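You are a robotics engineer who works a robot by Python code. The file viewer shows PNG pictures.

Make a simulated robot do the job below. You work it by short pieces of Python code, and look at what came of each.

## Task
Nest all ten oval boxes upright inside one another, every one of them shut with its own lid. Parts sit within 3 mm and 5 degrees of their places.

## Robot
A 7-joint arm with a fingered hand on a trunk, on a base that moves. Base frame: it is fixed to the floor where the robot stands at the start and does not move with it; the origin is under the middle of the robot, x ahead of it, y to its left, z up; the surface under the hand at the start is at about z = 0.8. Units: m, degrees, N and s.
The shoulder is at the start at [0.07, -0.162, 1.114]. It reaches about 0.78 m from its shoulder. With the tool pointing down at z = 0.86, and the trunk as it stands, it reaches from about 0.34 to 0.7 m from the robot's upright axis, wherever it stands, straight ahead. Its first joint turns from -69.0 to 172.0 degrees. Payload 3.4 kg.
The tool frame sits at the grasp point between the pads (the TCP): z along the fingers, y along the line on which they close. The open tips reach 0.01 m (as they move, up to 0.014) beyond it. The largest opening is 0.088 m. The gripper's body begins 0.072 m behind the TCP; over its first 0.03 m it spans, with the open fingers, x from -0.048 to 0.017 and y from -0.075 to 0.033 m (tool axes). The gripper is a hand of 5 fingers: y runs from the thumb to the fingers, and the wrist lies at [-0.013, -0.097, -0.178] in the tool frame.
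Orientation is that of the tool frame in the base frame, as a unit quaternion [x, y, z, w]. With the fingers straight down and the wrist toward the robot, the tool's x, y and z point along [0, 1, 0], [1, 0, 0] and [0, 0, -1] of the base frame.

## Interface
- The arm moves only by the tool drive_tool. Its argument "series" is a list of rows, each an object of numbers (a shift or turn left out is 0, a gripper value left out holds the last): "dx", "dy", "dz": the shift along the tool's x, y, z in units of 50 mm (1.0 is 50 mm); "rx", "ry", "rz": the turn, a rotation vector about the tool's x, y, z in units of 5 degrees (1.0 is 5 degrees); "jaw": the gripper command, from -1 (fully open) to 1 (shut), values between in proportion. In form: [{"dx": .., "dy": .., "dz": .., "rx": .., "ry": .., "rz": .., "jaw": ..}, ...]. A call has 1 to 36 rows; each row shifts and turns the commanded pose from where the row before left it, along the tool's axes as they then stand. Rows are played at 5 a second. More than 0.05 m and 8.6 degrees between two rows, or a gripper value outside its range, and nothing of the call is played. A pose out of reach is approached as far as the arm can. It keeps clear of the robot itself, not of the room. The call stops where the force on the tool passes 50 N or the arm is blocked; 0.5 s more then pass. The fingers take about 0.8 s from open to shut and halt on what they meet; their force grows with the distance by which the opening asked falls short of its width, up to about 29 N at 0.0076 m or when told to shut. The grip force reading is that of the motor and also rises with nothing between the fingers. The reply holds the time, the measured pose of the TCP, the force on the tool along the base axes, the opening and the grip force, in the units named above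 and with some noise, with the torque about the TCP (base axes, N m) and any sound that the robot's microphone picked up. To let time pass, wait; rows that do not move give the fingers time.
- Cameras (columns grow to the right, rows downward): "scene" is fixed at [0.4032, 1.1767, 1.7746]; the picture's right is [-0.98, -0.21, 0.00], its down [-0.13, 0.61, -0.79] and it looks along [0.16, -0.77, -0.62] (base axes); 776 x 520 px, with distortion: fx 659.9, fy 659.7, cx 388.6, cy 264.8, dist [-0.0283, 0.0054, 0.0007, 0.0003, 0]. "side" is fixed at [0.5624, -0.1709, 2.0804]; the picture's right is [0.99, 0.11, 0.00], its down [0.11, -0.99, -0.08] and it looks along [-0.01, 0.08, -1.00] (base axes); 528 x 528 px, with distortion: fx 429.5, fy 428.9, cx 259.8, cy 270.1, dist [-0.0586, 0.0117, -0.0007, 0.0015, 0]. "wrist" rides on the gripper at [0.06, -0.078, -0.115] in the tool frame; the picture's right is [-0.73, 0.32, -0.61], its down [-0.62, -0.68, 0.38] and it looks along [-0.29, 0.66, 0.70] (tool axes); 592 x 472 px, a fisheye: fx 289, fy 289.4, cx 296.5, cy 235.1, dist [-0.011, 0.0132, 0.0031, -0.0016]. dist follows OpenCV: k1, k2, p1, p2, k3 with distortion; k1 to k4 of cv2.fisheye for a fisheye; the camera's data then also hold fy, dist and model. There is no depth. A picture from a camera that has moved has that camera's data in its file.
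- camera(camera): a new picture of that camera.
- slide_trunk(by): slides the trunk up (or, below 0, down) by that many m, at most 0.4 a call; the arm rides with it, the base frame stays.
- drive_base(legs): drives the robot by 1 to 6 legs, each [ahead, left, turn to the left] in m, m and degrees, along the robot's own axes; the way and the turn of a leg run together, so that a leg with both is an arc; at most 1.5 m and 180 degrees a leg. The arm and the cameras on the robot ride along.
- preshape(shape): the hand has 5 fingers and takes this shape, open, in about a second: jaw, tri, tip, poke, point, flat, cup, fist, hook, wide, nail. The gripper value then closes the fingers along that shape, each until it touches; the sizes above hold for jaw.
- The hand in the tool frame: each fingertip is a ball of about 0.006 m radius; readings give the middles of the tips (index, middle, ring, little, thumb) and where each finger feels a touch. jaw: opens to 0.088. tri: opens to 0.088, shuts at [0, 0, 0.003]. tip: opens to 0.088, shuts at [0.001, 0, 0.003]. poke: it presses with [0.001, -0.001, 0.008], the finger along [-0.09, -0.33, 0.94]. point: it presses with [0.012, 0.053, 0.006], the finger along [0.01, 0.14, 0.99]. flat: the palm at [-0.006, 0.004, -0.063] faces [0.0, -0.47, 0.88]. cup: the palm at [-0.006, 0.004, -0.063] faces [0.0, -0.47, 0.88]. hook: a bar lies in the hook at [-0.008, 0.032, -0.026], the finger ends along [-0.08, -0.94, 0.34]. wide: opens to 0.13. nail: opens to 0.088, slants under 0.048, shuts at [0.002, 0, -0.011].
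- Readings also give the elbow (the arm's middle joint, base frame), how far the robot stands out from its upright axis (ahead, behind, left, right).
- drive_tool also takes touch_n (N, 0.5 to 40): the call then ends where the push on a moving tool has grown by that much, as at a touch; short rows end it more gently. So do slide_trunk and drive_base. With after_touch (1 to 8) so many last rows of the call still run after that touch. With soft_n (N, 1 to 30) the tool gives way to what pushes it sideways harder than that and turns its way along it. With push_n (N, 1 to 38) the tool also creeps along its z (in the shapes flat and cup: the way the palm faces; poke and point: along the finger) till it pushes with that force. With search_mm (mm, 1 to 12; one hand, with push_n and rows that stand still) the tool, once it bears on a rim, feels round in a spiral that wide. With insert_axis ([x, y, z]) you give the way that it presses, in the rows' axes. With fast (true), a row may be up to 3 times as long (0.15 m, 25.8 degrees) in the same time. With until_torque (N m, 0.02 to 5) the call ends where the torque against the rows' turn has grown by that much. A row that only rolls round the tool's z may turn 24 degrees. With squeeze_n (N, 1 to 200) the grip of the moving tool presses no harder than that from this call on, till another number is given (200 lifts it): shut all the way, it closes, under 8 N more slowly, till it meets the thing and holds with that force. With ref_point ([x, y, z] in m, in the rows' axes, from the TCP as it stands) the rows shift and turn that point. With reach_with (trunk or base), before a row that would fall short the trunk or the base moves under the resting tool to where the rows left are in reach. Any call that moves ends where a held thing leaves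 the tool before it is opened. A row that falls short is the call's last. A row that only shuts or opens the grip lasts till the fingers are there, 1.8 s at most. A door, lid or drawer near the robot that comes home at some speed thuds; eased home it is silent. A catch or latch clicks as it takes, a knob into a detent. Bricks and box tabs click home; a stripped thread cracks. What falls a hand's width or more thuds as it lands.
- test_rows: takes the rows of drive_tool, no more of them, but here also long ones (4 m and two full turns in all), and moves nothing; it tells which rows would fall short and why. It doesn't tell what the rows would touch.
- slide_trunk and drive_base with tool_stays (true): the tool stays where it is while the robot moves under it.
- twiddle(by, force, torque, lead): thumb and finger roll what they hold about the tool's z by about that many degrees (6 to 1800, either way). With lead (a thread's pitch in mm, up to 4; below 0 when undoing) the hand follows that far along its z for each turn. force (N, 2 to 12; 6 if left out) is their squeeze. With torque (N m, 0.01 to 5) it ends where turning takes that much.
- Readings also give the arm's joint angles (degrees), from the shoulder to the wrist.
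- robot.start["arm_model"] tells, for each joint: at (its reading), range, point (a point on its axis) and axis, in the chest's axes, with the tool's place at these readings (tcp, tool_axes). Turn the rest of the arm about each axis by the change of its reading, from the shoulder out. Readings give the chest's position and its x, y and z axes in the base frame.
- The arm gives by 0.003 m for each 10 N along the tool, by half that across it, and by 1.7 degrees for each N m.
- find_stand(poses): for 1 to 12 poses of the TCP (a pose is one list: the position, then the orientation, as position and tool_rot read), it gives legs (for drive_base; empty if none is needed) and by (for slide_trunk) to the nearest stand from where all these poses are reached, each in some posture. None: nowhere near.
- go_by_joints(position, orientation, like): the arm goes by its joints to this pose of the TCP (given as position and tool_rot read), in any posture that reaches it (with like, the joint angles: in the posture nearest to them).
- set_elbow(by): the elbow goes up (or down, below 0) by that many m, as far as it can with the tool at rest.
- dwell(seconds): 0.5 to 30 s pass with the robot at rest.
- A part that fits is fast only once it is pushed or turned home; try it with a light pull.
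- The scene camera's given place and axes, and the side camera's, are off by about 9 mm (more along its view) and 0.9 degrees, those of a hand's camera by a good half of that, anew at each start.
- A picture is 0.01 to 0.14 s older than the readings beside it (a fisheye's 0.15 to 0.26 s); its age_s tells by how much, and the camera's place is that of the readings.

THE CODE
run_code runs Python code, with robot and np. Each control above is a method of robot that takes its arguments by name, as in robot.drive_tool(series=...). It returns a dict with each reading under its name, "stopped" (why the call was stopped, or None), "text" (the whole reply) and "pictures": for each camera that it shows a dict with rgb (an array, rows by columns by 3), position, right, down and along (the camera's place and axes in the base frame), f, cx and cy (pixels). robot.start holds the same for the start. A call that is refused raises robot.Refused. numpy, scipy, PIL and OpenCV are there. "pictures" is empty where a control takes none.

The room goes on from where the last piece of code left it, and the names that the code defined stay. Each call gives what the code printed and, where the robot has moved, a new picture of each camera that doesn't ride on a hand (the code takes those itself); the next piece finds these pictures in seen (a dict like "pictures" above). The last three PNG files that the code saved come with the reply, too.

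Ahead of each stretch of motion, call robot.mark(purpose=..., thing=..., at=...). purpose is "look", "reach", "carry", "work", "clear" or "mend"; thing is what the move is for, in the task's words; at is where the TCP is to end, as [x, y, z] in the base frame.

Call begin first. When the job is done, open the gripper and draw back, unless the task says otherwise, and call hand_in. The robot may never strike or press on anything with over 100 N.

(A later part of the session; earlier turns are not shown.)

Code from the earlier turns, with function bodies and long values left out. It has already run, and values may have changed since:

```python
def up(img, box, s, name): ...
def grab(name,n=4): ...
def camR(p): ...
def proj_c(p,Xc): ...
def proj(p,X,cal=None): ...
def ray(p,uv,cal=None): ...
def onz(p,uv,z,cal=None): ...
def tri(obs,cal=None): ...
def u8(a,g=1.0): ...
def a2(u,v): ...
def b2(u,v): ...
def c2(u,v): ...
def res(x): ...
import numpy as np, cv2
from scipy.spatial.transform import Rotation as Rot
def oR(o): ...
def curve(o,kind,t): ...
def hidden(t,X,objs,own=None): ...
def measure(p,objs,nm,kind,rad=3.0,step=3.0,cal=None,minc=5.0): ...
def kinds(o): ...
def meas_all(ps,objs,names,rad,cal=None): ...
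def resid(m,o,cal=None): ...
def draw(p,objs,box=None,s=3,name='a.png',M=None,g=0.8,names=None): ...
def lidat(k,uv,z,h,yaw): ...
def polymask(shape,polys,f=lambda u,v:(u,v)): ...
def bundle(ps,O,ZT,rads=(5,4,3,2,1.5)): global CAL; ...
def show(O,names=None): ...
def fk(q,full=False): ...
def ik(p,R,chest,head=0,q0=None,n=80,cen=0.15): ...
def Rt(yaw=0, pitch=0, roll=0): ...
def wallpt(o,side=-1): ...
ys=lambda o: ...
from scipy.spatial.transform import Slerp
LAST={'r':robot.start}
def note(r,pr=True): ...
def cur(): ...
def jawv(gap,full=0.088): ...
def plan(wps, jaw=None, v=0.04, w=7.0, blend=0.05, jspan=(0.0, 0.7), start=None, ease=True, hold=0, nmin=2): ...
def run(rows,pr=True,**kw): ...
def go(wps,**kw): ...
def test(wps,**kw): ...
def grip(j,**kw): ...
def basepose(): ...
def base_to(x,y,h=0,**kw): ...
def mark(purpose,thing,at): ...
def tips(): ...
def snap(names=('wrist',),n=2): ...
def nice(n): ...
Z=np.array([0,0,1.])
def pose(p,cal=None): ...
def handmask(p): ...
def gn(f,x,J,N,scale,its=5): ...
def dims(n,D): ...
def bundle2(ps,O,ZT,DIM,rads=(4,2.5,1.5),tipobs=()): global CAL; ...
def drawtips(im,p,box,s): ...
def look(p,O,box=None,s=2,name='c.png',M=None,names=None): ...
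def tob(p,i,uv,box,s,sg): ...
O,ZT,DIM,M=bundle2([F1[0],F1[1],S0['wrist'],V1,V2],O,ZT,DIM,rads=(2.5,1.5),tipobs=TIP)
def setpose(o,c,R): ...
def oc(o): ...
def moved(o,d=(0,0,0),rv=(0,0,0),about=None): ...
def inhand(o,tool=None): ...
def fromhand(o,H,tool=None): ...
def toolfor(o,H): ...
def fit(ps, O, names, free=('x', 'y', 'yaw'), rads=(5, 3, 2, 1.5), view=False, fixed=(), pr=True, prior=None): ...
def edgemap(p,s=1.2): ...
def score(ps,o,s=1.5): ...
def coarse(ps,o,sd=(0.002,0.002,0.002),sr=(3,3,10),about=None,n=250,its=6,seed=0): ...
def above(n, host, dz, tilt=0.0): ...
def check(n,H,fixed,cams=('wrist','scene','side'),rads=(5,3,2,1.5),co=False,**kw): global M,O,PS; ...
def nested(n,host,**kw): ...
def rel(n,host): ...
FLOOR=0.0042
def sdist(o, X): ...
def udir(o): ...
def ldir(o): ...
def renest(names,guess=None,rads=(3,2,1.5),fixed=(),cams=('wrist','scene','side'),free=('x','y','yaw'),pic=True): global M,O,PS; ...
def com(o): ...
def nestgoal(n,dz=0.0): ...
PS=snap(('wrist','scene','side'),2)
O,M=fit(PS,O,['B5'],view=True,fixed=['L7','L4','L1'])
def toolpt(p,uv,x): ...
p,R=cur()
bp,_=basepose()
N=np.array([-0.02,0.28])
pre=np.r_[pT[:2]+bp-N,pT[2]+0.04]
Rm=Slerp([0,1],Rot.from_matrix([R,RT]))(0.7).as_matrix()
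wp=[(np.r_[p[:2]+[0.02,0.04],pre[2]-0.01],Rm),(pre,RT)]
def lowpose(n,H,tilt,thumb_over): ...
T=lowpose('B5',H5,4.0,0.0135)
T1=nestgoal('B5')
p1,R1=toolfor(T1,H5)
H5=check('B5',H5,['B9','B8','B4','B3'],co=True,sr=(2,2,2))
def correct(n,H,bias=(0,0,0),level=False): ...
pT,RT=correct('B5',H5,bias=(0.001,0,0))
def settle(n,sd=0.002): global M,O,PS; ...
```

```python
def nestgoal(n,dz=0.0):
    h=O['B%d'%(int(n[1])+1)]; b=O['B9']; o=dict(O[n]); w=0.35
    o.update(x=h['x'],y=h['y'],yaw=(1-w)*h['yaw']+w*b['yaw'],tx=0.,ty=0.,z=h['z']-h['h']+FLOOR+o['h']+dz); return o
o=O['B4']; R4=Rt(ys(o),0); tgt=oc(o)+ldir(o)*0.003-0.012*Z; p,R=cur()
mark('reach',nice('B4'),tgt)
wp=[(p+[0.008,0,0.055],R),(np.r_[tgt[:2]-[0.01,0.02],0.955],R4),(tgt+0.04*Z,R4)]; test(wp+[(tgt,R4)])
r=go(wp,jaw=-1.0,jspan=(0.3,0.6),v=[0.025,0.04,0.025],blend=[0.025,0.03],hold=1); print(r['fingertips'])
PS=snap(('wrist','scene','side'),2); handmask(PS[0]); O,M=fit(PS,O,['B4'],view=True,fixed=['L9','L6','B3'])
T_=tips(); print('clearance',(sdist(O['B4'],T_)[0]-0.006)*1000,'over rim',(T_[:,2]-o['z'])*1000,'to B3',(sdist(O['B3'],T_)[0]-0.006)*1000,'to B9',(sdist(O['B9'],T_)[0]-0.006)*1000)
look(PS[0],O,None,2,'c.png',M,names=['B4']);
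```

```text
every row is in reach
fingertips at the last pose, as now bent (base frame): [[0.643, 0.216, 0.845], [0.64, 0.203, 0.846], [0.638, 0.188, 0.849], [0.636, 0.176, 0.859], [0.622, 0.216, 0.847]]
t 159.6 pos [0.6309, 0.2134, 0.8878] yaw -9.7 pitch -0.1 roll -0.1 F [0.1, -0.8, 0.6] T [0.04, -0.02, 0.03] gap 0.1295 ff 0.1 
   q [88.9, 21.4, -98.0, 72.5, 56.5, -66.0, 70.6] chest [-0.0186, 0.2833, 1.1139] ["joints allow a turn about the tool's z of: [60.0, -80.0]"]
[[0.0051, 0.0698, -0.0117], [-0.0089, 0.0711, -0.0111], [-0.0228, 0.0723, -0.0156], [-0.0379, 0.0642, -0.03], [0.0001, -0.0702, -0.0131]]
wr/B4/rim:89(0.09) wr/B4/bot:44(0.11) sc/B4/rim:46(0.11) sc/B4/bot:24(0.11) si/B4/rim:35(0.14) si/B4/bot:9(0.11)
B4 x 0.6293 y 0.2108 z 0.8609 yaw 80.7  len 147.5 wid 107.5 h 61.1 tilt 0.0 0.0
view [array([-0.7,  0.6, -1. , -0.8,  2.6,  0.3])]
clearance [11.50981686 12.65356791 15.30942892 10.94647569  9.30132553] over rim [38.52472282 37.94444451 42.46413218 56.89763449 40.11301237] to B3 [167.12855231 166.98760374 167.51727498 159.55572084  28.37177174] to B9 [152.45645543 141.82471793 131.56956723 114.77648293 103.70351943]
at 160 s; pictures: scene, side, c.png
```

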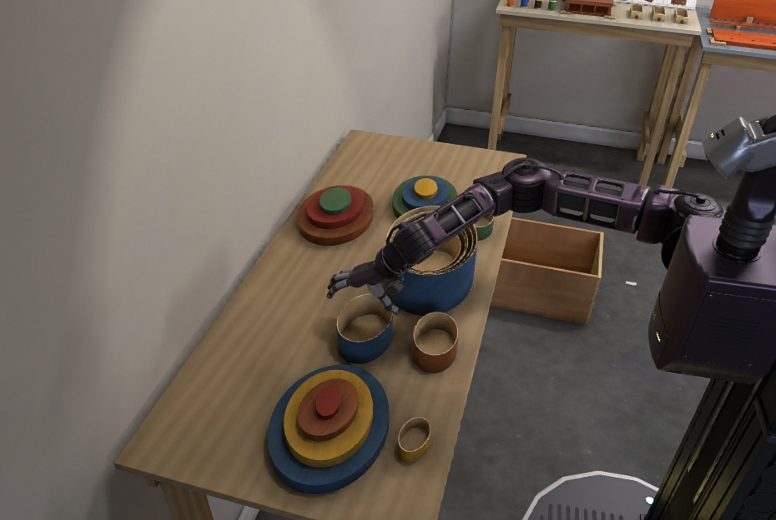

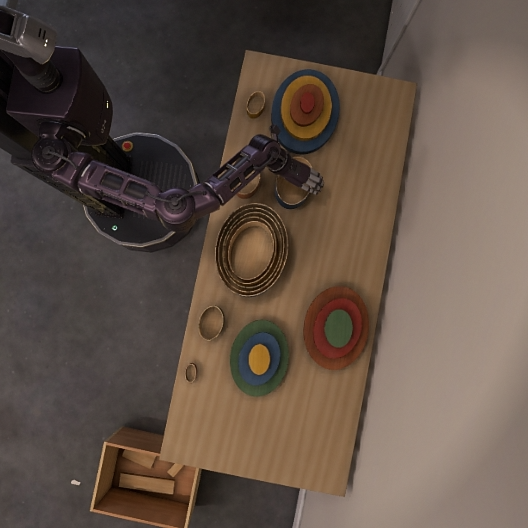

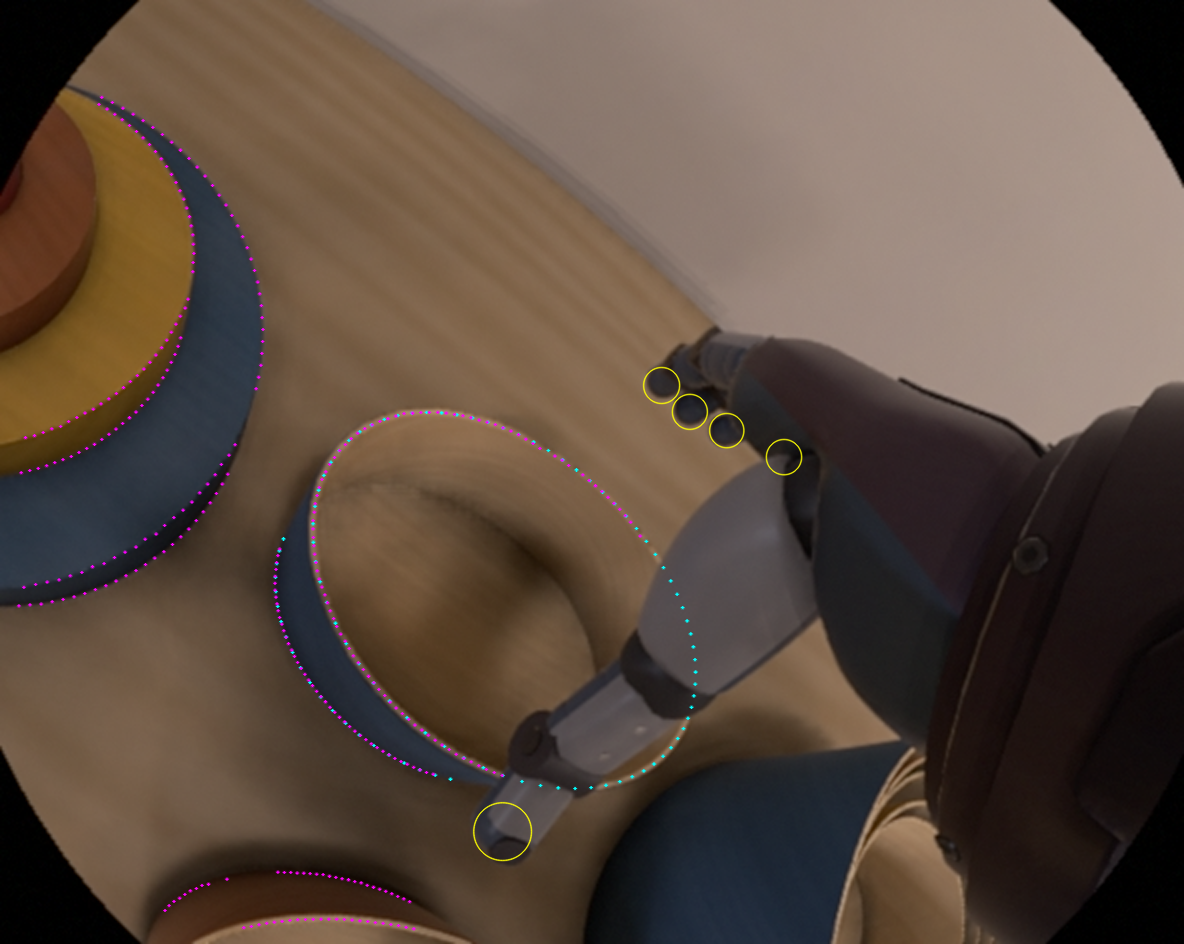

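```python
o=O['B4']; R4=Rt(ys(o),0); tgt=oc(o)+ldir(o)*0.002-udir(o)*0.001-0.0095*Z
go([(tgt,R4)],v=0.016)
r=grip(1.0,squeeze_n=10); print(r['fingertips']); H4=inhand(O['B4'])
H4=check('B4',H4,['L9','L6','B3']); print(H4[0]); im1=look(PS[0],O,None,2,'b.png',M,names=['B4'])
p,R=cur(); mark('carry',nice('B4'),p+0.03*Z)
r=go([(p+0.03*Z,R)],v=0.012,hold=2); print(r['fingertips'])
H4=check('B4',H4,['L9','L6','B3'],co=True,sr=(3,3,3)); print(H4[0])
look(PS[0],O,None,2,'c.png',M,names=['B4']);
```

```text
t 160.9 pos [0.6297, 0.213, 0.853] yaw -9.5 pitch 0.3 roll 0.2 F [0.1, -0.6, -0.1] T [0.03, -0.01, -0.02] gap 0.1295 ff 0.1 
   q [85.0, 21.2, -98.7, 72.1, 52.5, -63.3, 73.0] chest [-0.0186, 0.2833, 1.1139] ["joints allow a turn about the tool's z of: [60.0, -80.0]"]
t 162.4 pos [0.6289, 0.2126, 0.8527] yaw -9.5 pitch 0.2 roll 0.3 F [0.3, 0.9, 0.9] T [0.0, -0.04, 0.02] gap 0.1123 ff 9.7 
   q [84.9, 21.3, -98.7, 72.1, 52.4, -63.3, 73.0] chest [-0.0186, 0.2832, 1.1139] ['mean force: [0.21, -0.1, 0.29]', 'touch: [-, [-0.0085, 0.0484, 0.0007], [-0.0217, 0.0478, -0.0027], -, [-0.0014, -0.0569, -0.0091]]', "joints allow a turn about the tool's z of: [60.0, -80.0]"]
[[0.0045, 0.0584, -0.0026], [-0.0093, 0.0548, 0.0006], [-0.023, 0.0532, -0.001], [-0.0363, 0.0466, -0.015], [-0.0004, -0.067, -0.0091]]
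wr/B4/rim:87(0.08) wr/B4/bot:45(0.05) sc/B4/rim:40(0.23) sc/B4/bot:24(0.09) si/B4/rim:38(0.19) si/B4/bot:9(0.04)
B4 x 0.6257 y 0.2113 z 0.8601 yaw 80.6  len 147.5 wid 107.5 h 61.1 tilt 0.3 -0.2
view [array([-0.5,  0.8,  0. , -2.5,  2.7,  3.1])]
[-0.00175814 -0.0029366  -0.00744065]
t 163.8 pos [0.6284, 0.2124, 0.8825] yaw -9.5 pitch 0.2 roll 0.3 F [0.0, 0.2, -0.8] T [0.02, -0.01, 0.01] gap 0.105 ff 10.1 
   q [87.6, 22.0, -97.0, 73.6, 54.6, -66.2, 71.3] chest [-0.0185, 0.2832, 1.1139] ['mean force: [-0.09, -0.15, -0.29]', 'touch: [[0.0055, 0.0506, -0.0084], [-0.0083, 0.0502, 0.0018], [-0.0217, 0.0504, -0.0039], -, [0.0004, -0.056, -0.0068]]', "joints allow a turn about the tool's z of: [60.0, -80.0]"]
[[0.0052, 0.0556, -0.0017], [-0.0093, 0.0548, 0.0006], [-0.023, 0.0532, -0.001], [-0.0358, 0.0499, -0.017], [0.0014, -0.0599, -0.0057]]
wr/B4/rim:89(0.10) wr/B4/bot:43(0.06) sc/B4/rim:40(0.18) sc/B4/bot:24(0.16) si/B4/rim:40(0.18) si/B4/bot:9(0.17)
B4 x 0.6271 y 0.2112 z 0.8894 yaw 80.8  len 147.5 wid 107.5 h 61.1 tilt -0.6 -0.7
view [array([-0.3, -0.7,  0.8, -0.3,  1.1,  0.5])]
[-0.001332   -0.00103931 -0.00694852]
at 164 s; pictures: scene, side, b.png, c.png
```

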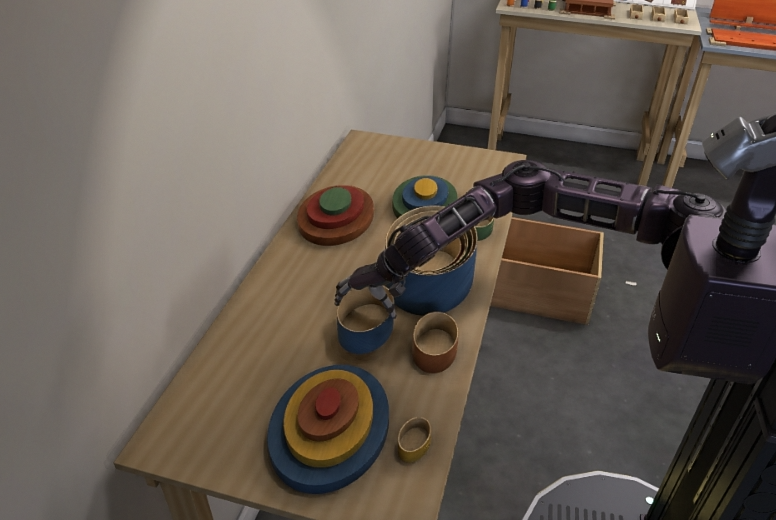

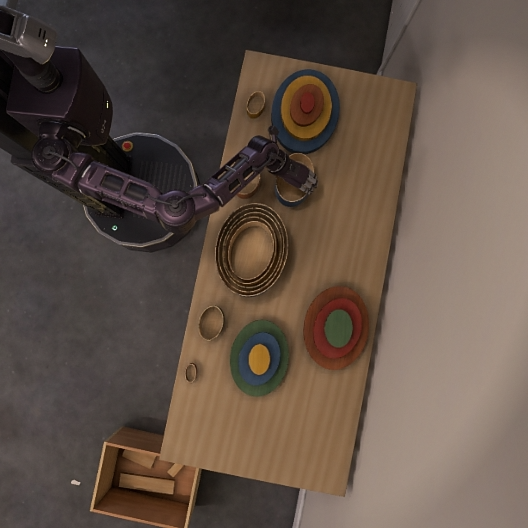

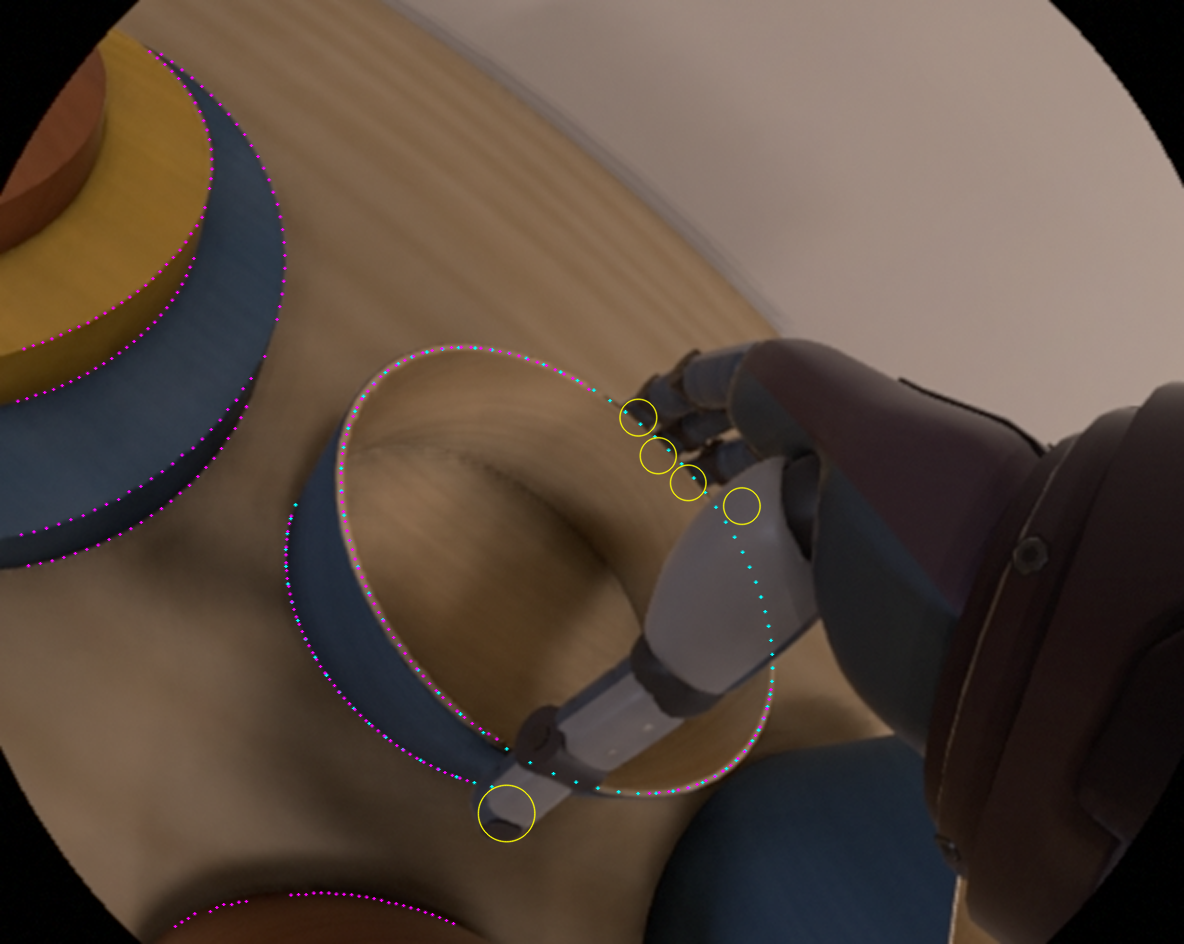

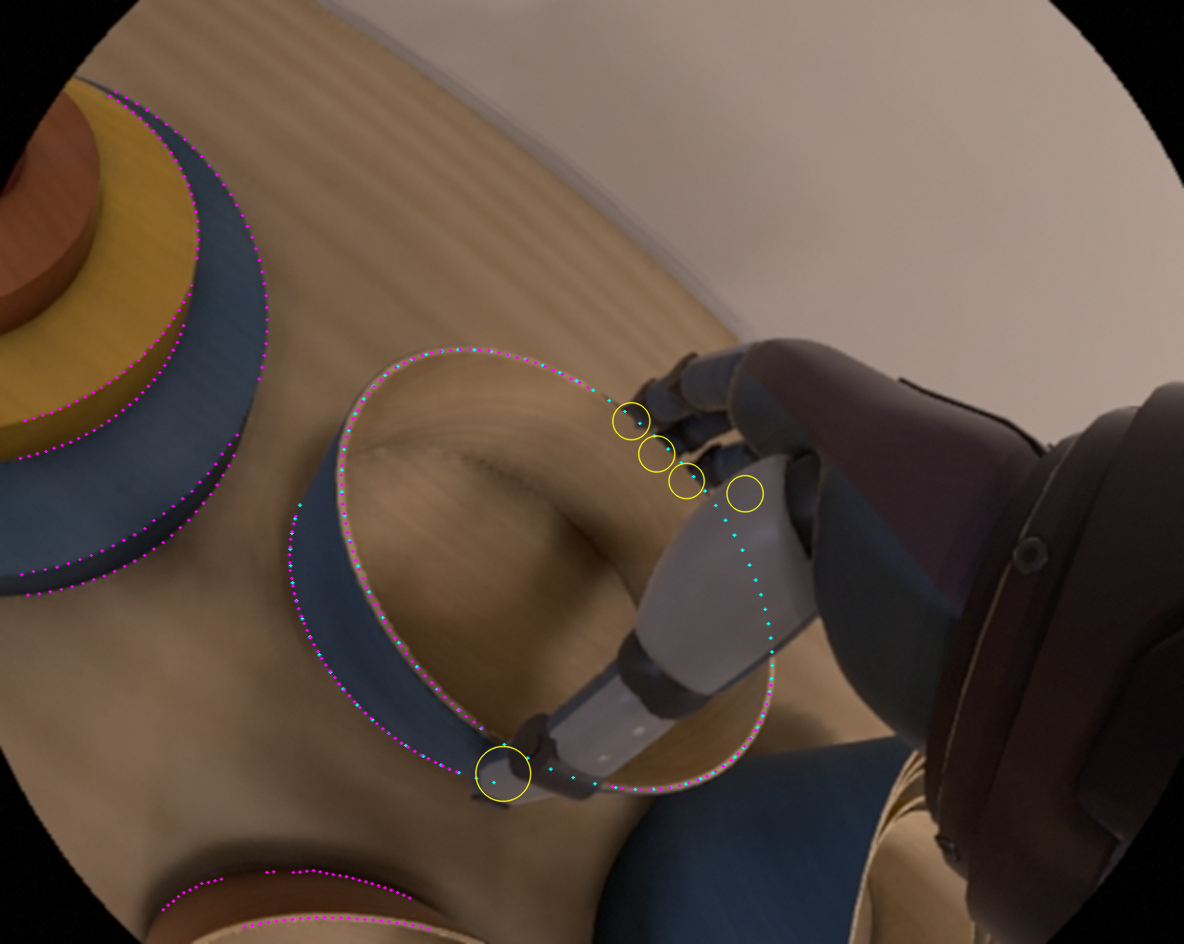

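```python
def rimpts(names):
    t=np.linspace(0,2*np.pi,360,endpoint=False); P=[]
    for n in names:
        P+= [curve(O[n],'top',t)[0]]+([curve(O[n],'in',t)[0]] if n[0]=='B' else [])
    return np.concatenate(P)
def lowest(T,H,names,op=0.005,rad=0.0082,T_=None):
    # lowers the held thing's pose T till a fingertip, shut or opened by op, is rad from a rim
    p,R=toolfor(T,H); t=np.array(LAST['r']['fingertips']) if T_ is None else T_
    t2=t.copy(); t2[:4,1]+=op; t2[4,1]-=op; X=p+np.r_[t,t2,(t+t2)/2]@R.T; P=rimpts(names)
    d2=((X[:,None,:2]-P[None,:,:2])**2).sum(2); need=np.where(d2<rad**2,P[None,:,2]+np.sqrt(np.maximum(rad**2-d2,0)),-9)-X[:,2:3]
    return moved(T,need.max()*Z)
def hosts(n): return [m for m in O if m[0]=='B' and int(m[1])>int(n[1])]
def carry_in(n,H,zc=0.932,v=0.03):
    G=nestgoal(n); T1=dict(G,z=O['B%d'%(int(n[1])+1)]['z']+0.008+G['h']); p1,R1=toolfor(T1,H); p,R=cur()
    zt=toolfor(dict(G,z=zc+G['h']),H)[0][2]
    mark('carry',nice(n),toolfor(lowest(G,H,hosts(n)),H)[0])
    wp=[(np.r_[p[:2],zt+0.005],R),(np.r_[p1[:2],zt+0.005],R1),(p1,R1)]
    return go(wp,v=[v,v,0.02],w=5,blend=[0.035,0.02],hold=1)
carry_in('B4',H4)
H4=check('B4',H4,['B9','B8','B7','B6'],co=True,sr=(2,2,2),sd=(.001,.001,.001)); rel('B4','B5'); print(H4[0])
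T=lowest(nestgoal('B4'),H4,hosts('B4')); print('drop',T['z']-nestgoal('B4')['z'])
look(PS[0],O,None,2,'c.png',M,names=['B4']+hosts('B4'));
```

```text
t 167.4 pos [0.5276, -0.0107, 0.9501] yaw -7.9 pitch -0.4 roll 0.5 F [0.0, 0.1, -0.1] T [0.0, 0.02, -0.01] gap 0.1047 ff 10.0 
   q [101.6, 64.6, -102.6, 102.3, 66.4, -61.8, 52.6] chest [-0.02, 0.2823, 1.1156] ['touch: [[0.0053, 0.052, -0.0073], [-0.0079, 0.0506, 0.0014], [-0.0228, 0.0491, -0.0029], -, [-0.001, -0.0572, -0.0059]]', "joints allow a turn about the tool's z of: [80.0, -90.0]"]
wr/B4/rim:90(0.12) wr/B4/bot:41(0.06) sc/B4/rim:37(0.18) sc/B4/bot:21(0.13) si/B4/rim:44(0.17)
B4 x 0.5260 y -0.0124 z 0.9574 yaw 82.3  len 147.5 wid 107.5 h 61.1 tilt 0.9 -0.4
view [array([-1.4, -1.7,  0.6, -1.7, -1. , -0.2])]
B4 in B5: along long -0.2 mm, toward far side -0.3 mm, dz 69.6, yaw 1.8, tilt 0.9 -0.4
[-0.001864   -0.00137285 -0.00726566]
drop 0.02382176991748597
at 167 s; pictures: scene, side, c.png
```

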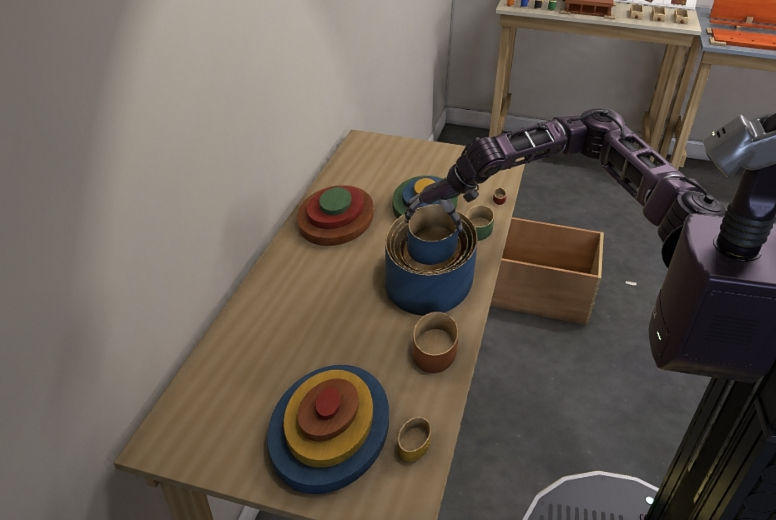

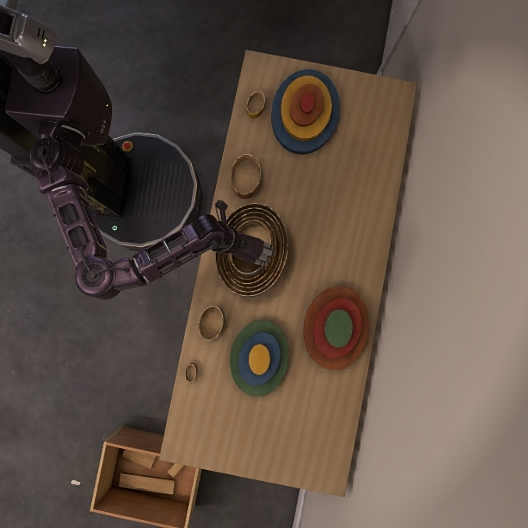

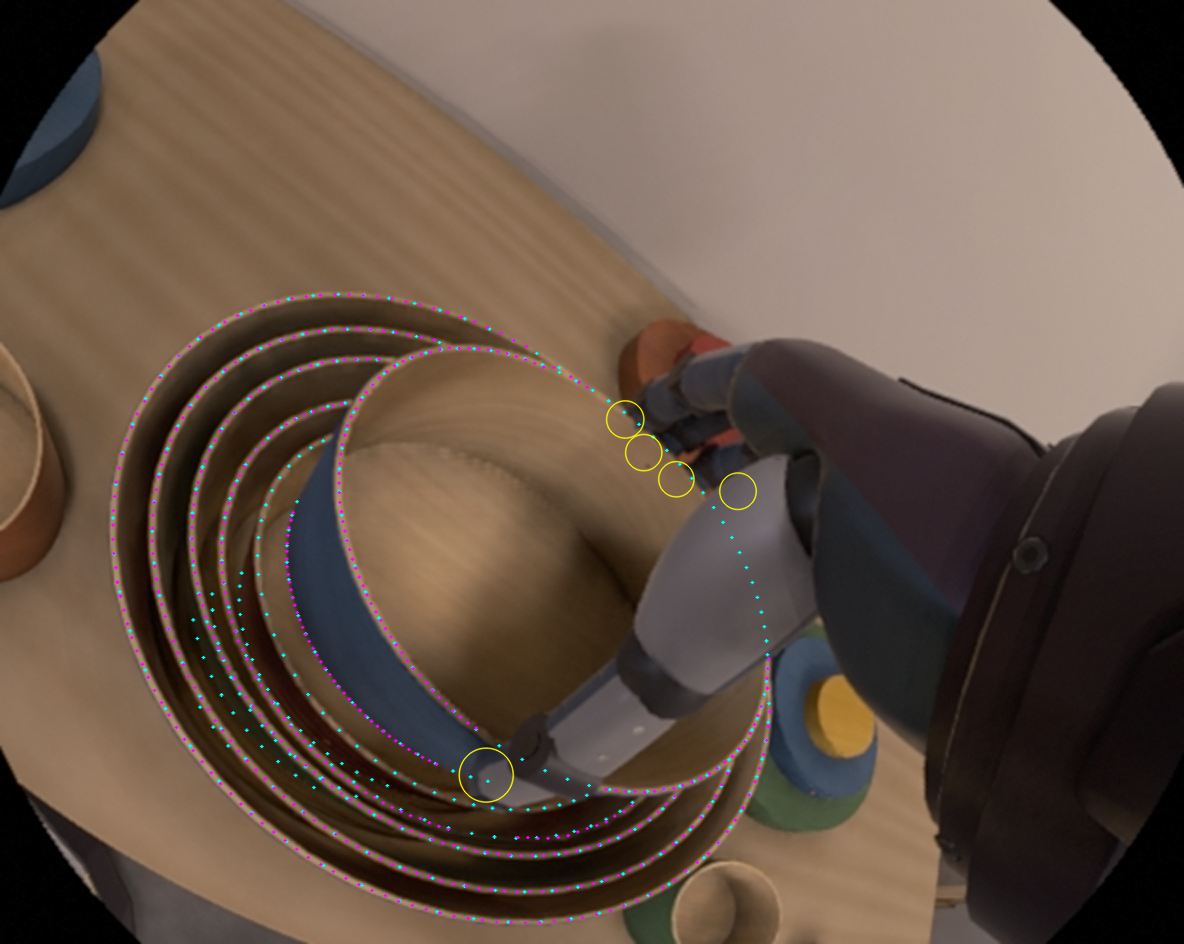

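```python
pT,RT=toolfor(T,H4); go([(pT,RT)],v=0.012,hold=1)
O['B4']['use']=('rim',)
H4=check('B4',H4,['B9','B8','B7','B6'],cams=('wrist',),rads=(2,1.5)); print('com off',(com(O['B4'])-oc(nestgoal('B4')))*1000)
off=(com(O['B4'])-oc(nestgoal('B4')))[:2]
if np.linalg.norm(off)>0.0012:
    pT,RT=correct('B4',H4); go([(pT,RT)],v=0.004)
mark('clear',nice('B4'),pT)
r=grip(jawv(0.116,0.13)); print(r['fingertips'])
settle('B4')
```

```text
t 169.0 pos [0.5283, -0.0114, 0.8983] yaw -7.7 pitch -0.9 roll 0.0 F [-0.2, 0.1, -0.4] T [0.0, 0.01, -0.04] gap 0.1047 ff 10.0 
   q [94.9, 63.6, -104.0, 101.5, 60.1, -56.8, 56.6] chest [-0.0199, 0.2823, 1.1156] ['touch: [[0.0051, 0.0512, -0.0072], [-0.0084, 0.0506, 0.0005], [-0.0212, 0.0486, -0.0036], -, [0.0004, -0.0575, -0.006]]', "joints allow a turn about the tool's z of: [90.0, -90.0]"]
wr/B4/rim:88(0.11)
B4 x 0.5272 y -0.0111 z 0.9058 yaw 82.1  len 147.5 wid 107.5 h 61.1 tilt 0.3 0.1
view [array([-0.2, -2. , -1. , -3.3, -0.1,  0.8])]
com off [  0.76801768   1.36746783 -17.79821721]
t 169.5 pos [0.5267, -0.012, 0.898] yaw -7.7 pitch -0.8 roll 0.1 F [0.3, -0.1, -0.8] T [-0.02, -0.02, 0.01] gap 0.1047 ff 9.7 
   q [94.9, 63.8, -103.9, 101.5, 60.2, -56.7, 56.4] chest [-0.02, 0.2822, 1.1156] ['touch: [[0.0045, 0.0514, -0.0066], [-0.0082, 0.0508, 0.0002], [-0.0221, 0.0489, -0.0032], -, [-0.0001, -0.0575, -0.0061]]', "joints allow a turn about the tool's z of: [90.0, -90.0]"]
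t 170.6 pos [0.5267, -0.012, 0.8983] yaw -7.7 pitch -0.8 roll -0.1 F [0.2, -0.3, 0.1] T [0.0, 0.02, -0.03] gap 0.1155 ff 0.1 
   q [94.9, 63.8, -103.9, 101.5, 60.2, -56.7, 56.4] chest [-0.02, 0.2823, 1.1156] ['mean force: [0.16, 0.01, -0.05]', "joints allow a turn about the tool's z of: [90.0, -90.0]"]
[[0.0047, 0.0629, -0.0068], [-0.0093, 0.0641, -0.0067], [-0.0231, 0.0639, -0.0077], [-0.0365, 0.0607, -0.0275], [0.0002, -0.0633, -0.0071]]
wr/B4:78(0.11) wr/B5:104(0.07) wr/B6:108(0.13) wr/B7:116(0.09) wr/B8:110(0.07) wr/B9:94(0.12) sc/B4:33(0.41) sc/B5:34(0.21) sc/B6:30(0.28) sc/B7:45(0.19) sc/B8:34(0.13) sc/B9:65(0.18) si/B4:37(0.23) si/B5:45(0.16) si/B6:45(0.14) si/B7:60(0.16) si/B8:71(0.14) si/B9:79(0.12)
B4 in B5: along long -2.1 mm, toward far side 3.8 mm, dz -6.3, yaw 3.2, tilt 0.0 0.0
B5 in B6: along long 0.8 mm, toward far side 1.5 mm, dz -6.3, yaw -2.8, tilt 0.0 0.0
B6 in B7: along long -0.8 mm, toward far side -4.7 mm, dz -6.8, yaw -1.5, tilt 0.0 0.0
B7 in B8: along long 0.6 mm, toward far side 1.8 mm, dz -6.3, yaw -0.5, tilt 0.0 0.0
B8 in B9: along long -0.1 mm, toward far side -0.3 mm, dz -6.3, yaw -0.4, tilt 0.0 0.0
B9 x 0.5284 y -0.0130 z 0.9135 yaw 85.8  len 262.2 wid 199.8 h 113.7 tilt 0.0 0.0
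at 171 s; pictures: scene, side, c.png
```

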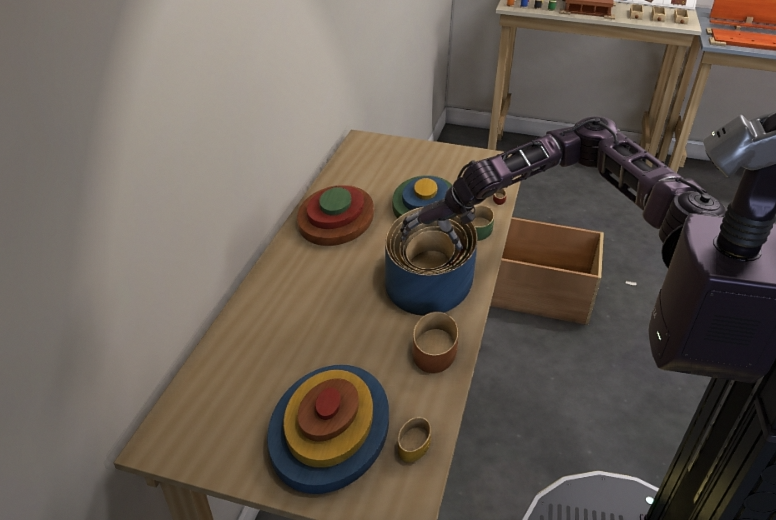

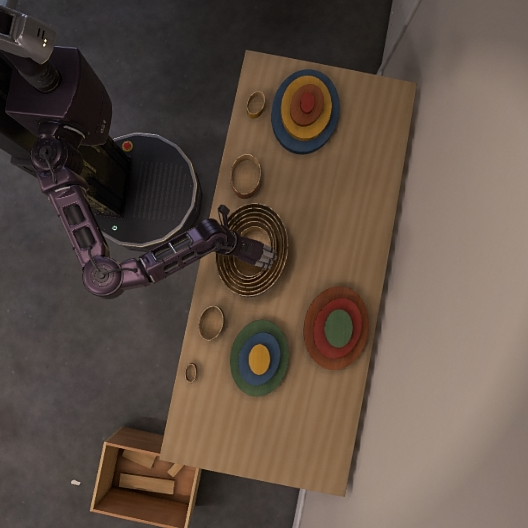

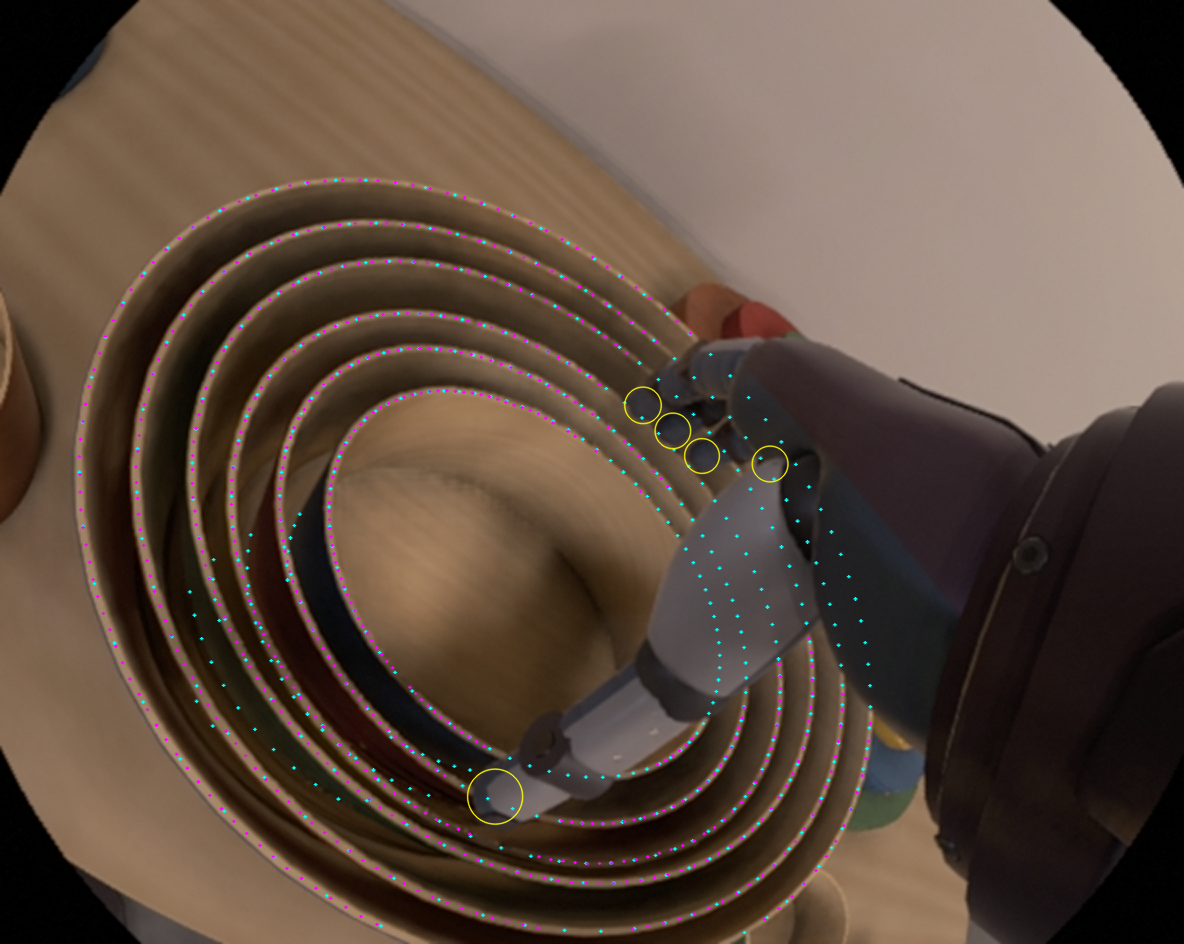

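```python
FULL={'v':0.13}
def tipz(gap): return np.interp(gap,[0,0.07,0.081,0.088,0.095,0.104,0.116,0.13],[0.003,0.003,0.0022,0.0015,-0.0004,-0.0033,-0.007,-0.012])
def approach(n,depth,gap,fixed,xoff=0.003,pitch=0,zc=0.95,via=None,hover=0.035,jspan=(0.3,0.6),first=None):
    global O,PS,M
    o=O[n]; Rg=Rt(ys(o),pitch); p,R=cur()
    tgt=oc(o)+ldir(o)*xoff-(depth-tipz(2*o['b']))*Z
    mark('reach',nice(n),tgt)
    wp=first if first is not None else [(np.r_[p[:2],max(zc,p[2]+0.01)],R)]
    wp=wp+[(np.r_[tgt[:2],max(zc,tgt[2]+hover+0.01)],Rg),(tgt+hover*Z,Rg)]
    t=robot.test_rows(series=plan(wp+[(tgt,Rg)],v=0.045,w=8)[:36])['text']
    if not t.startswith('every row is in reach'): print(t); return None
    r=go(wp,jaw=jawv(gap,FULL['v']),jspan=jspan,v=[0.028]*(len(wp)-2)+[0.042,0.028],blend=0.03,hold=1)
    PS=snap(('wrist','scene','side'),2); handmask(PS[0]); O,M=fit(PS,O,[n],view=True,fixed=fixed)
    o=O[n]; return oc(o)+ldir(o)*xoff-(depth-tipz(2*o['b']))*Z,Rt(ys(o),pitch)
def take(n,goal,sq,fixed,lift=0.03):
    go([goal],v=0.016)
    r=run([{'jaw':1.0},{'dx':0.},{'dx':0.}],squeeze_n=sq); print(r['fingertips']); H=inhand(O[n])
    p,R=cur(); mark('carry',nice(n),p+lift*Z)
    r=go([(p+lift*Z,R)],v=0.014,hold=1); print(r['fingertips'])
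    H=check(n,H,fixed,co=True,sr=(3,3,4)); print(H[0]); look(PS[0],O,None,2,'c.png',M,names=[n]); return H
g=approach('B3',0.004,0.11,['L9','L6','B1','B9'],xoff=0.003)
if g is not None: H3=take('B3',g,5,['L9','L6','B1','B9'])
```

```text
t 173.2 pos [0.4832, 0.2186, 0.8818] yaw -0.8 pitch 0.0 roll -0.3 F [-0.3, -0.2, 0.0] T [0.0, -0.06, -0.01] gap 0.1105 ff 0.0 
   q [101.2, 33.0, -116.2, 116.5, 49.6, -68.1, 97.4] chest [-0.0189, 0.2831, 1.1189] ["joints allow a turn about the tool's z of: [100.0, -50.0]"]
wr/B3/rim:94(0.09) wr/B3/bot:49(0.12) sc/B3/rim:45(0.12) sc/B3/bot:19(0.16) si/B3/rim:28(0.23) si/B3/bot:6(0.22)
B3 x 0.4830 y 0.2163 z 0.8503 yaw 88.9  len 124.5 wid 89.1 h 50.5 tilt 0.0 0.0
view [array([ 2.1, -1.8, -1.7, -6.9, -0.7, -5.2])]
t 174.2 pos [0.483, 0.2198, 0.8475] yaw -0.6 pitch -0.3 roll 0.2 F [-0.2, 0.0, 0.3] T [0.02, 0.01, 0.01] gap 0.1105 ff 0.0 
   q [97.9, 32.1, -118.5, 114.8, 45.1, -65.8, 100.0] chest [-0.0179, 0.2842, 1.1134] ["joints allow a turn about the tool's z of: [100.0, -50.0]"]
t 176.7 pos [0.4827, 0.2197, 0.848] yaw -0.8 pitch -0.3 roll 0.2 F [-0.3, 0.7, 0.2] T [0.03, 0.08, -0.03] gap 0.0841 ff 4.9 
   q [97.9, 32.2, -118.4, 114.8, 45.5, -65.8, 99.8] chest [-0.0181, 0.2842, 1.1133] ['mean force: [-0.06, 0.01, 0.39]', 'touch: [[0.0057, 0.0359, 0.0036], [-0.0096, 0.0352, 0.0026], [-0.0223, 0.0327, -0.0004], -, [0.0003, -0.0526, -0.0022]]', "joints allow a turn about the tool's z of: [100.0, -50.0]"]
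[[0.0044, 0.0385, 0.0038], [-0.0083, 0.0403, 0.003], [-0.0244, 0.0377, 0.0001], [-0.0348, 0.0333, -0.0101], [0.0006, -0.0572, -0.0021]]
t 177.8 pos [0.4823, 0.2182, 0.8669] yaw -0.8 pitch -0.2 roll 0.2 F [-0.6, -0.3, -0.2] T [-0.03, 0.01, 0.0] gap 0.0608 ff 0.0 STOP: stopped in row 4: the held thing left the tool; the commanded pose is now the measured one
   q [99.9, 33.0, -116.9, 116.1, 47.9, -67.0, 98.3] chest [-0.0178, 0.284, 1.1133] ["joints allow a turn about the tool's z of: [100.0, -50.0]", 'stopped in row 4: the held thing left the tool; the commanded pose is now the measured one']
[[0.0047, 0.0274, 0.0038], [-0.0089, 0.0296, 0.0039], [-0.0229, 0.0278, 0.0003], [-0.0356, 0.0299, -0.0102], [0.0005, -0.0484, 0.0018]]
wr/B3/bot:56(0.17) sc/B3/rim:14(0.41) sc/B3/bot:8(0.64) si/B3/rim:13(0.62) si/B3/bot:7(0.52)
B3 x 0.4861 y 0.2083 z 0.8695 yaw 86.2  len 124.5 wid 89.1 h 50.5 tilt 3.9 14.3
view [array([ 0.2, -0.5,  0.3, -3.2,  0.2, -2.8])]
[-0.00981082  0.00395114 -0.00260915]
at 179 s; pictures: scene, side, c.png
```

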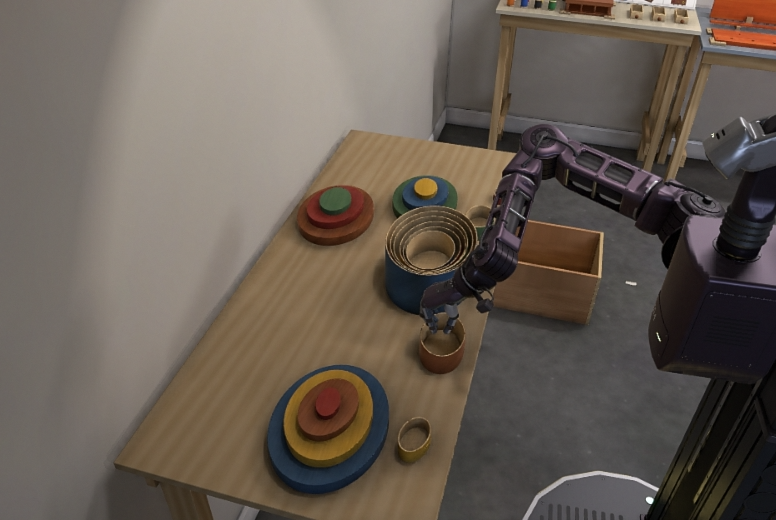

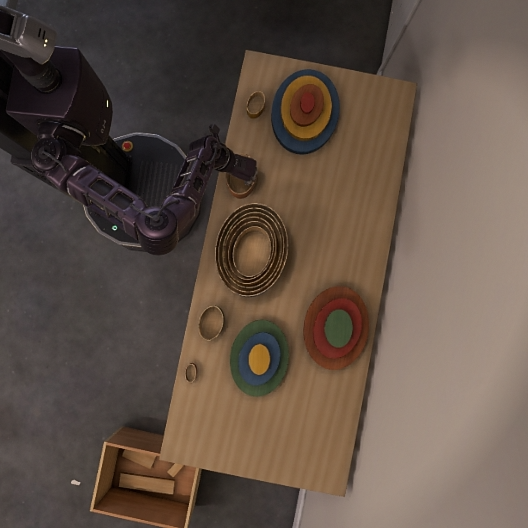

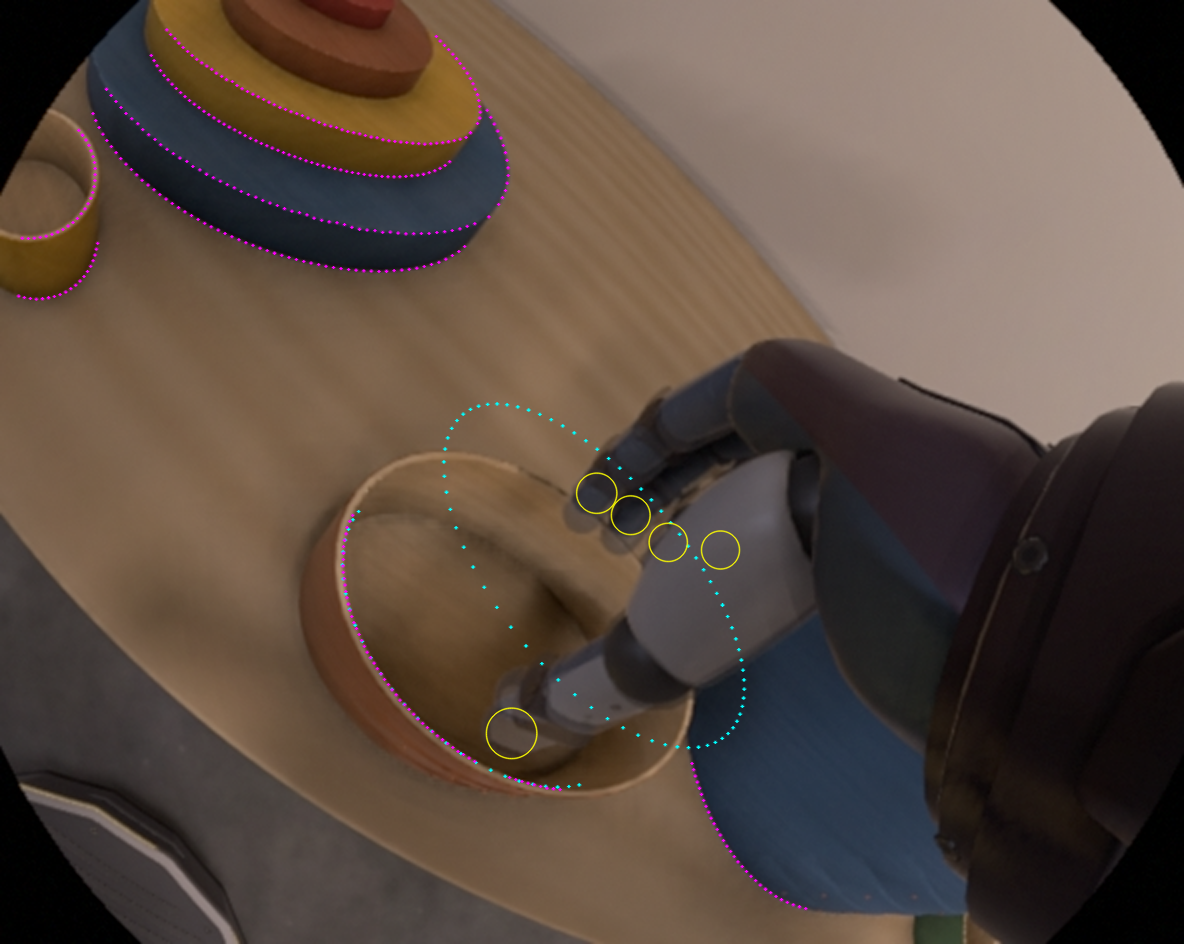

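```python
def refind(n,x,y,yaw,fixed,z=None,sd=0.006,sr=5):
    global O,PS,M
    PS=snap(('wrist','scene','side'),2); handmask(PS[0])
    g=dict(O[n],x=x,y=y,z=ZT+O[n]['h'] if z is None else z,tx=0.,ty=0.,yaw=np.radians(yaw))
    b=coarse(PS,g,sd=(sd,sd,0),sr=(0,0,sr)); g.update(x=b['x'],y=b['y'],yaw=b['yaw']); O[n]=g
    O,M=fit(PS,O,[n],view=True,fixed=fixed); look(PS[0],O,None,2,'c.png',M,names=[n])
refind('B3',0.470,0.218,89,['L9','L6','B1','B9'])
o=O['B3']; Rg=Rt(ys(o),2); tgt=oc(o)+ldir(o)*0.003+udir(o)*0.002-0.0065*Z; p,R=cur()
mark('mend',nice('B3'),tgt)
w1=(np.r_[tgt[:2],p[2]+0.003],Rg)
rows=plan([w1],jaw=jawv(0.108,0.13),jspan=(0,0.1),nmin=5,ease=False); run(rows)
H3=take('B3',(tgt,Rg),9,['L9','L6','B1','B9'])
```

```text
wr/B3/rim:96(0.09) wr/B3/bot:46(0.22) sc/B3/rim:39(0.08) sc/B3/bot:19(0.14) si/B3/rim:26(0.25) si/B3/bot:6(0.28)
B3 x 0.4692 y 0.2159 z 0.8503 yaw 89.9  len 124.5 wid 89.1 h 50.5 tilt 0.0 0.0
view [array([-0.2, -0.5,  0.5, -2.3,  1.4, -2.6])]
t 180.7 pos [0.4724, 0.2187, 0.8696] yaw -0.3 pitch 1.7 roll 0.1 F [0.3, -0.1, 0.1] T [-0.04, -0.04, 0.01] gap 0.1085 ff 0.0 
   q [99.7, 33.6, -117.0, 120.0, 44.4, -69.6, 101.2] chest [-0.0181, 0.284, 1.1133] ["joints allow a turn about the tool's z of: [110.0, -50.0]"]
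t 181.8 pos [0.4697, 0.2193, 0.8437] yaw 0.2 pitch 2.3 roll -0.2 F [0.0, -0.7, 0.4] T [0.0, 0.04, -0.02] gap 0.1084 ff 0.2 
   q [95.8, 33.0, -118.0, 119.0, 39.4, -69.4, 102.8] chest [-0.018, 0.284, 1.1134] ["joints allow a turn about the tool's z of: [110.0, -50.0]"]
t 183.5 pos [0.4694, 0.2195, 0.8443] yaw 0.2 pitch 2.1 roll -0.2 F [-1.1, -0.4, 3.1] T [0.0, 0.17, -0.05] gap 0.0852 ff 9.5 
   q [96.0, 33.0, -117.9, 119.0, 39.8, -69.4, 102.6] chest [-0.0184, 0.2842, 1.1134] ['mean force: [-0.2, -0.1, 0.64]', 'touch: [[0.0062, 0.0411, -0.0045], [-0.009, 0.0419, 0.002], [-0.0211, 0.0399, -0.0005], -, [0.0002, -0.0462, -0.0068]]', "joints allow a turn about the tool's z of: [110.0, -50.0]"]
[[0.0055, 0.0465, 0.003], [-0.0092, 0.0461, 0.0044], [-0.0242, 0.0436, -0.0002], [-0.0355, 0.0388, -0.0125], [-0.0001, -0.0537, 0.0003]]
t 184.8 pos [0.4708, 0.2189, 0.875] yaw 0.2 pitch 2.3 roll -0.3 F [-0.4, 0.6, -0.7] T [0.03, -0.01, 0.0] gap 0.0852 ff 9.5 
   q [100.1, 34.0, -116.7, 120.8, 44.3, -70.2, 100.8] chest [-0.018, 0.2841, 1.1138] ['touch: [[0.0067, 0.0404, -0.0043], [-0.0087, 0.0419, 0.0031], [-0.0218, 0.0403, 0.0001], -, [-0.0003, -0.0471, -0.0064]]', "joints allow a turn about the tool's z of: [110.0, -50.0]"]
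[[0.0052, 0.0466, 0.0032], [-0.0092, 0.0461, 0.0044], [-0.0234, 0.0432, -0.0003], [-0.0362, 0.04, -0.012], [-0.0001, -0.0537, 0.0003]]
wr/B3/rim:72(0.07) wr/B3/bot:42(0.09) sc/B3/rim:27(0.09) sc/B3/bot:20(0.10) si/B3/rim:29(0.24) si/B3/bot:7(0.28)
B3 x 0.4691 y 0.2155 z 0.8793 yaw 90.8  len 124.5 wid 89.1 h 50.5 tilt 0.0 -0.7
view [array([-1.7, -1.7,  0.8, -2.9, -0.6, -2.3])]
[-0.00340071 -0.00152418 -0.00431445]
at 185 s; pictures: scene, side, c.png
```

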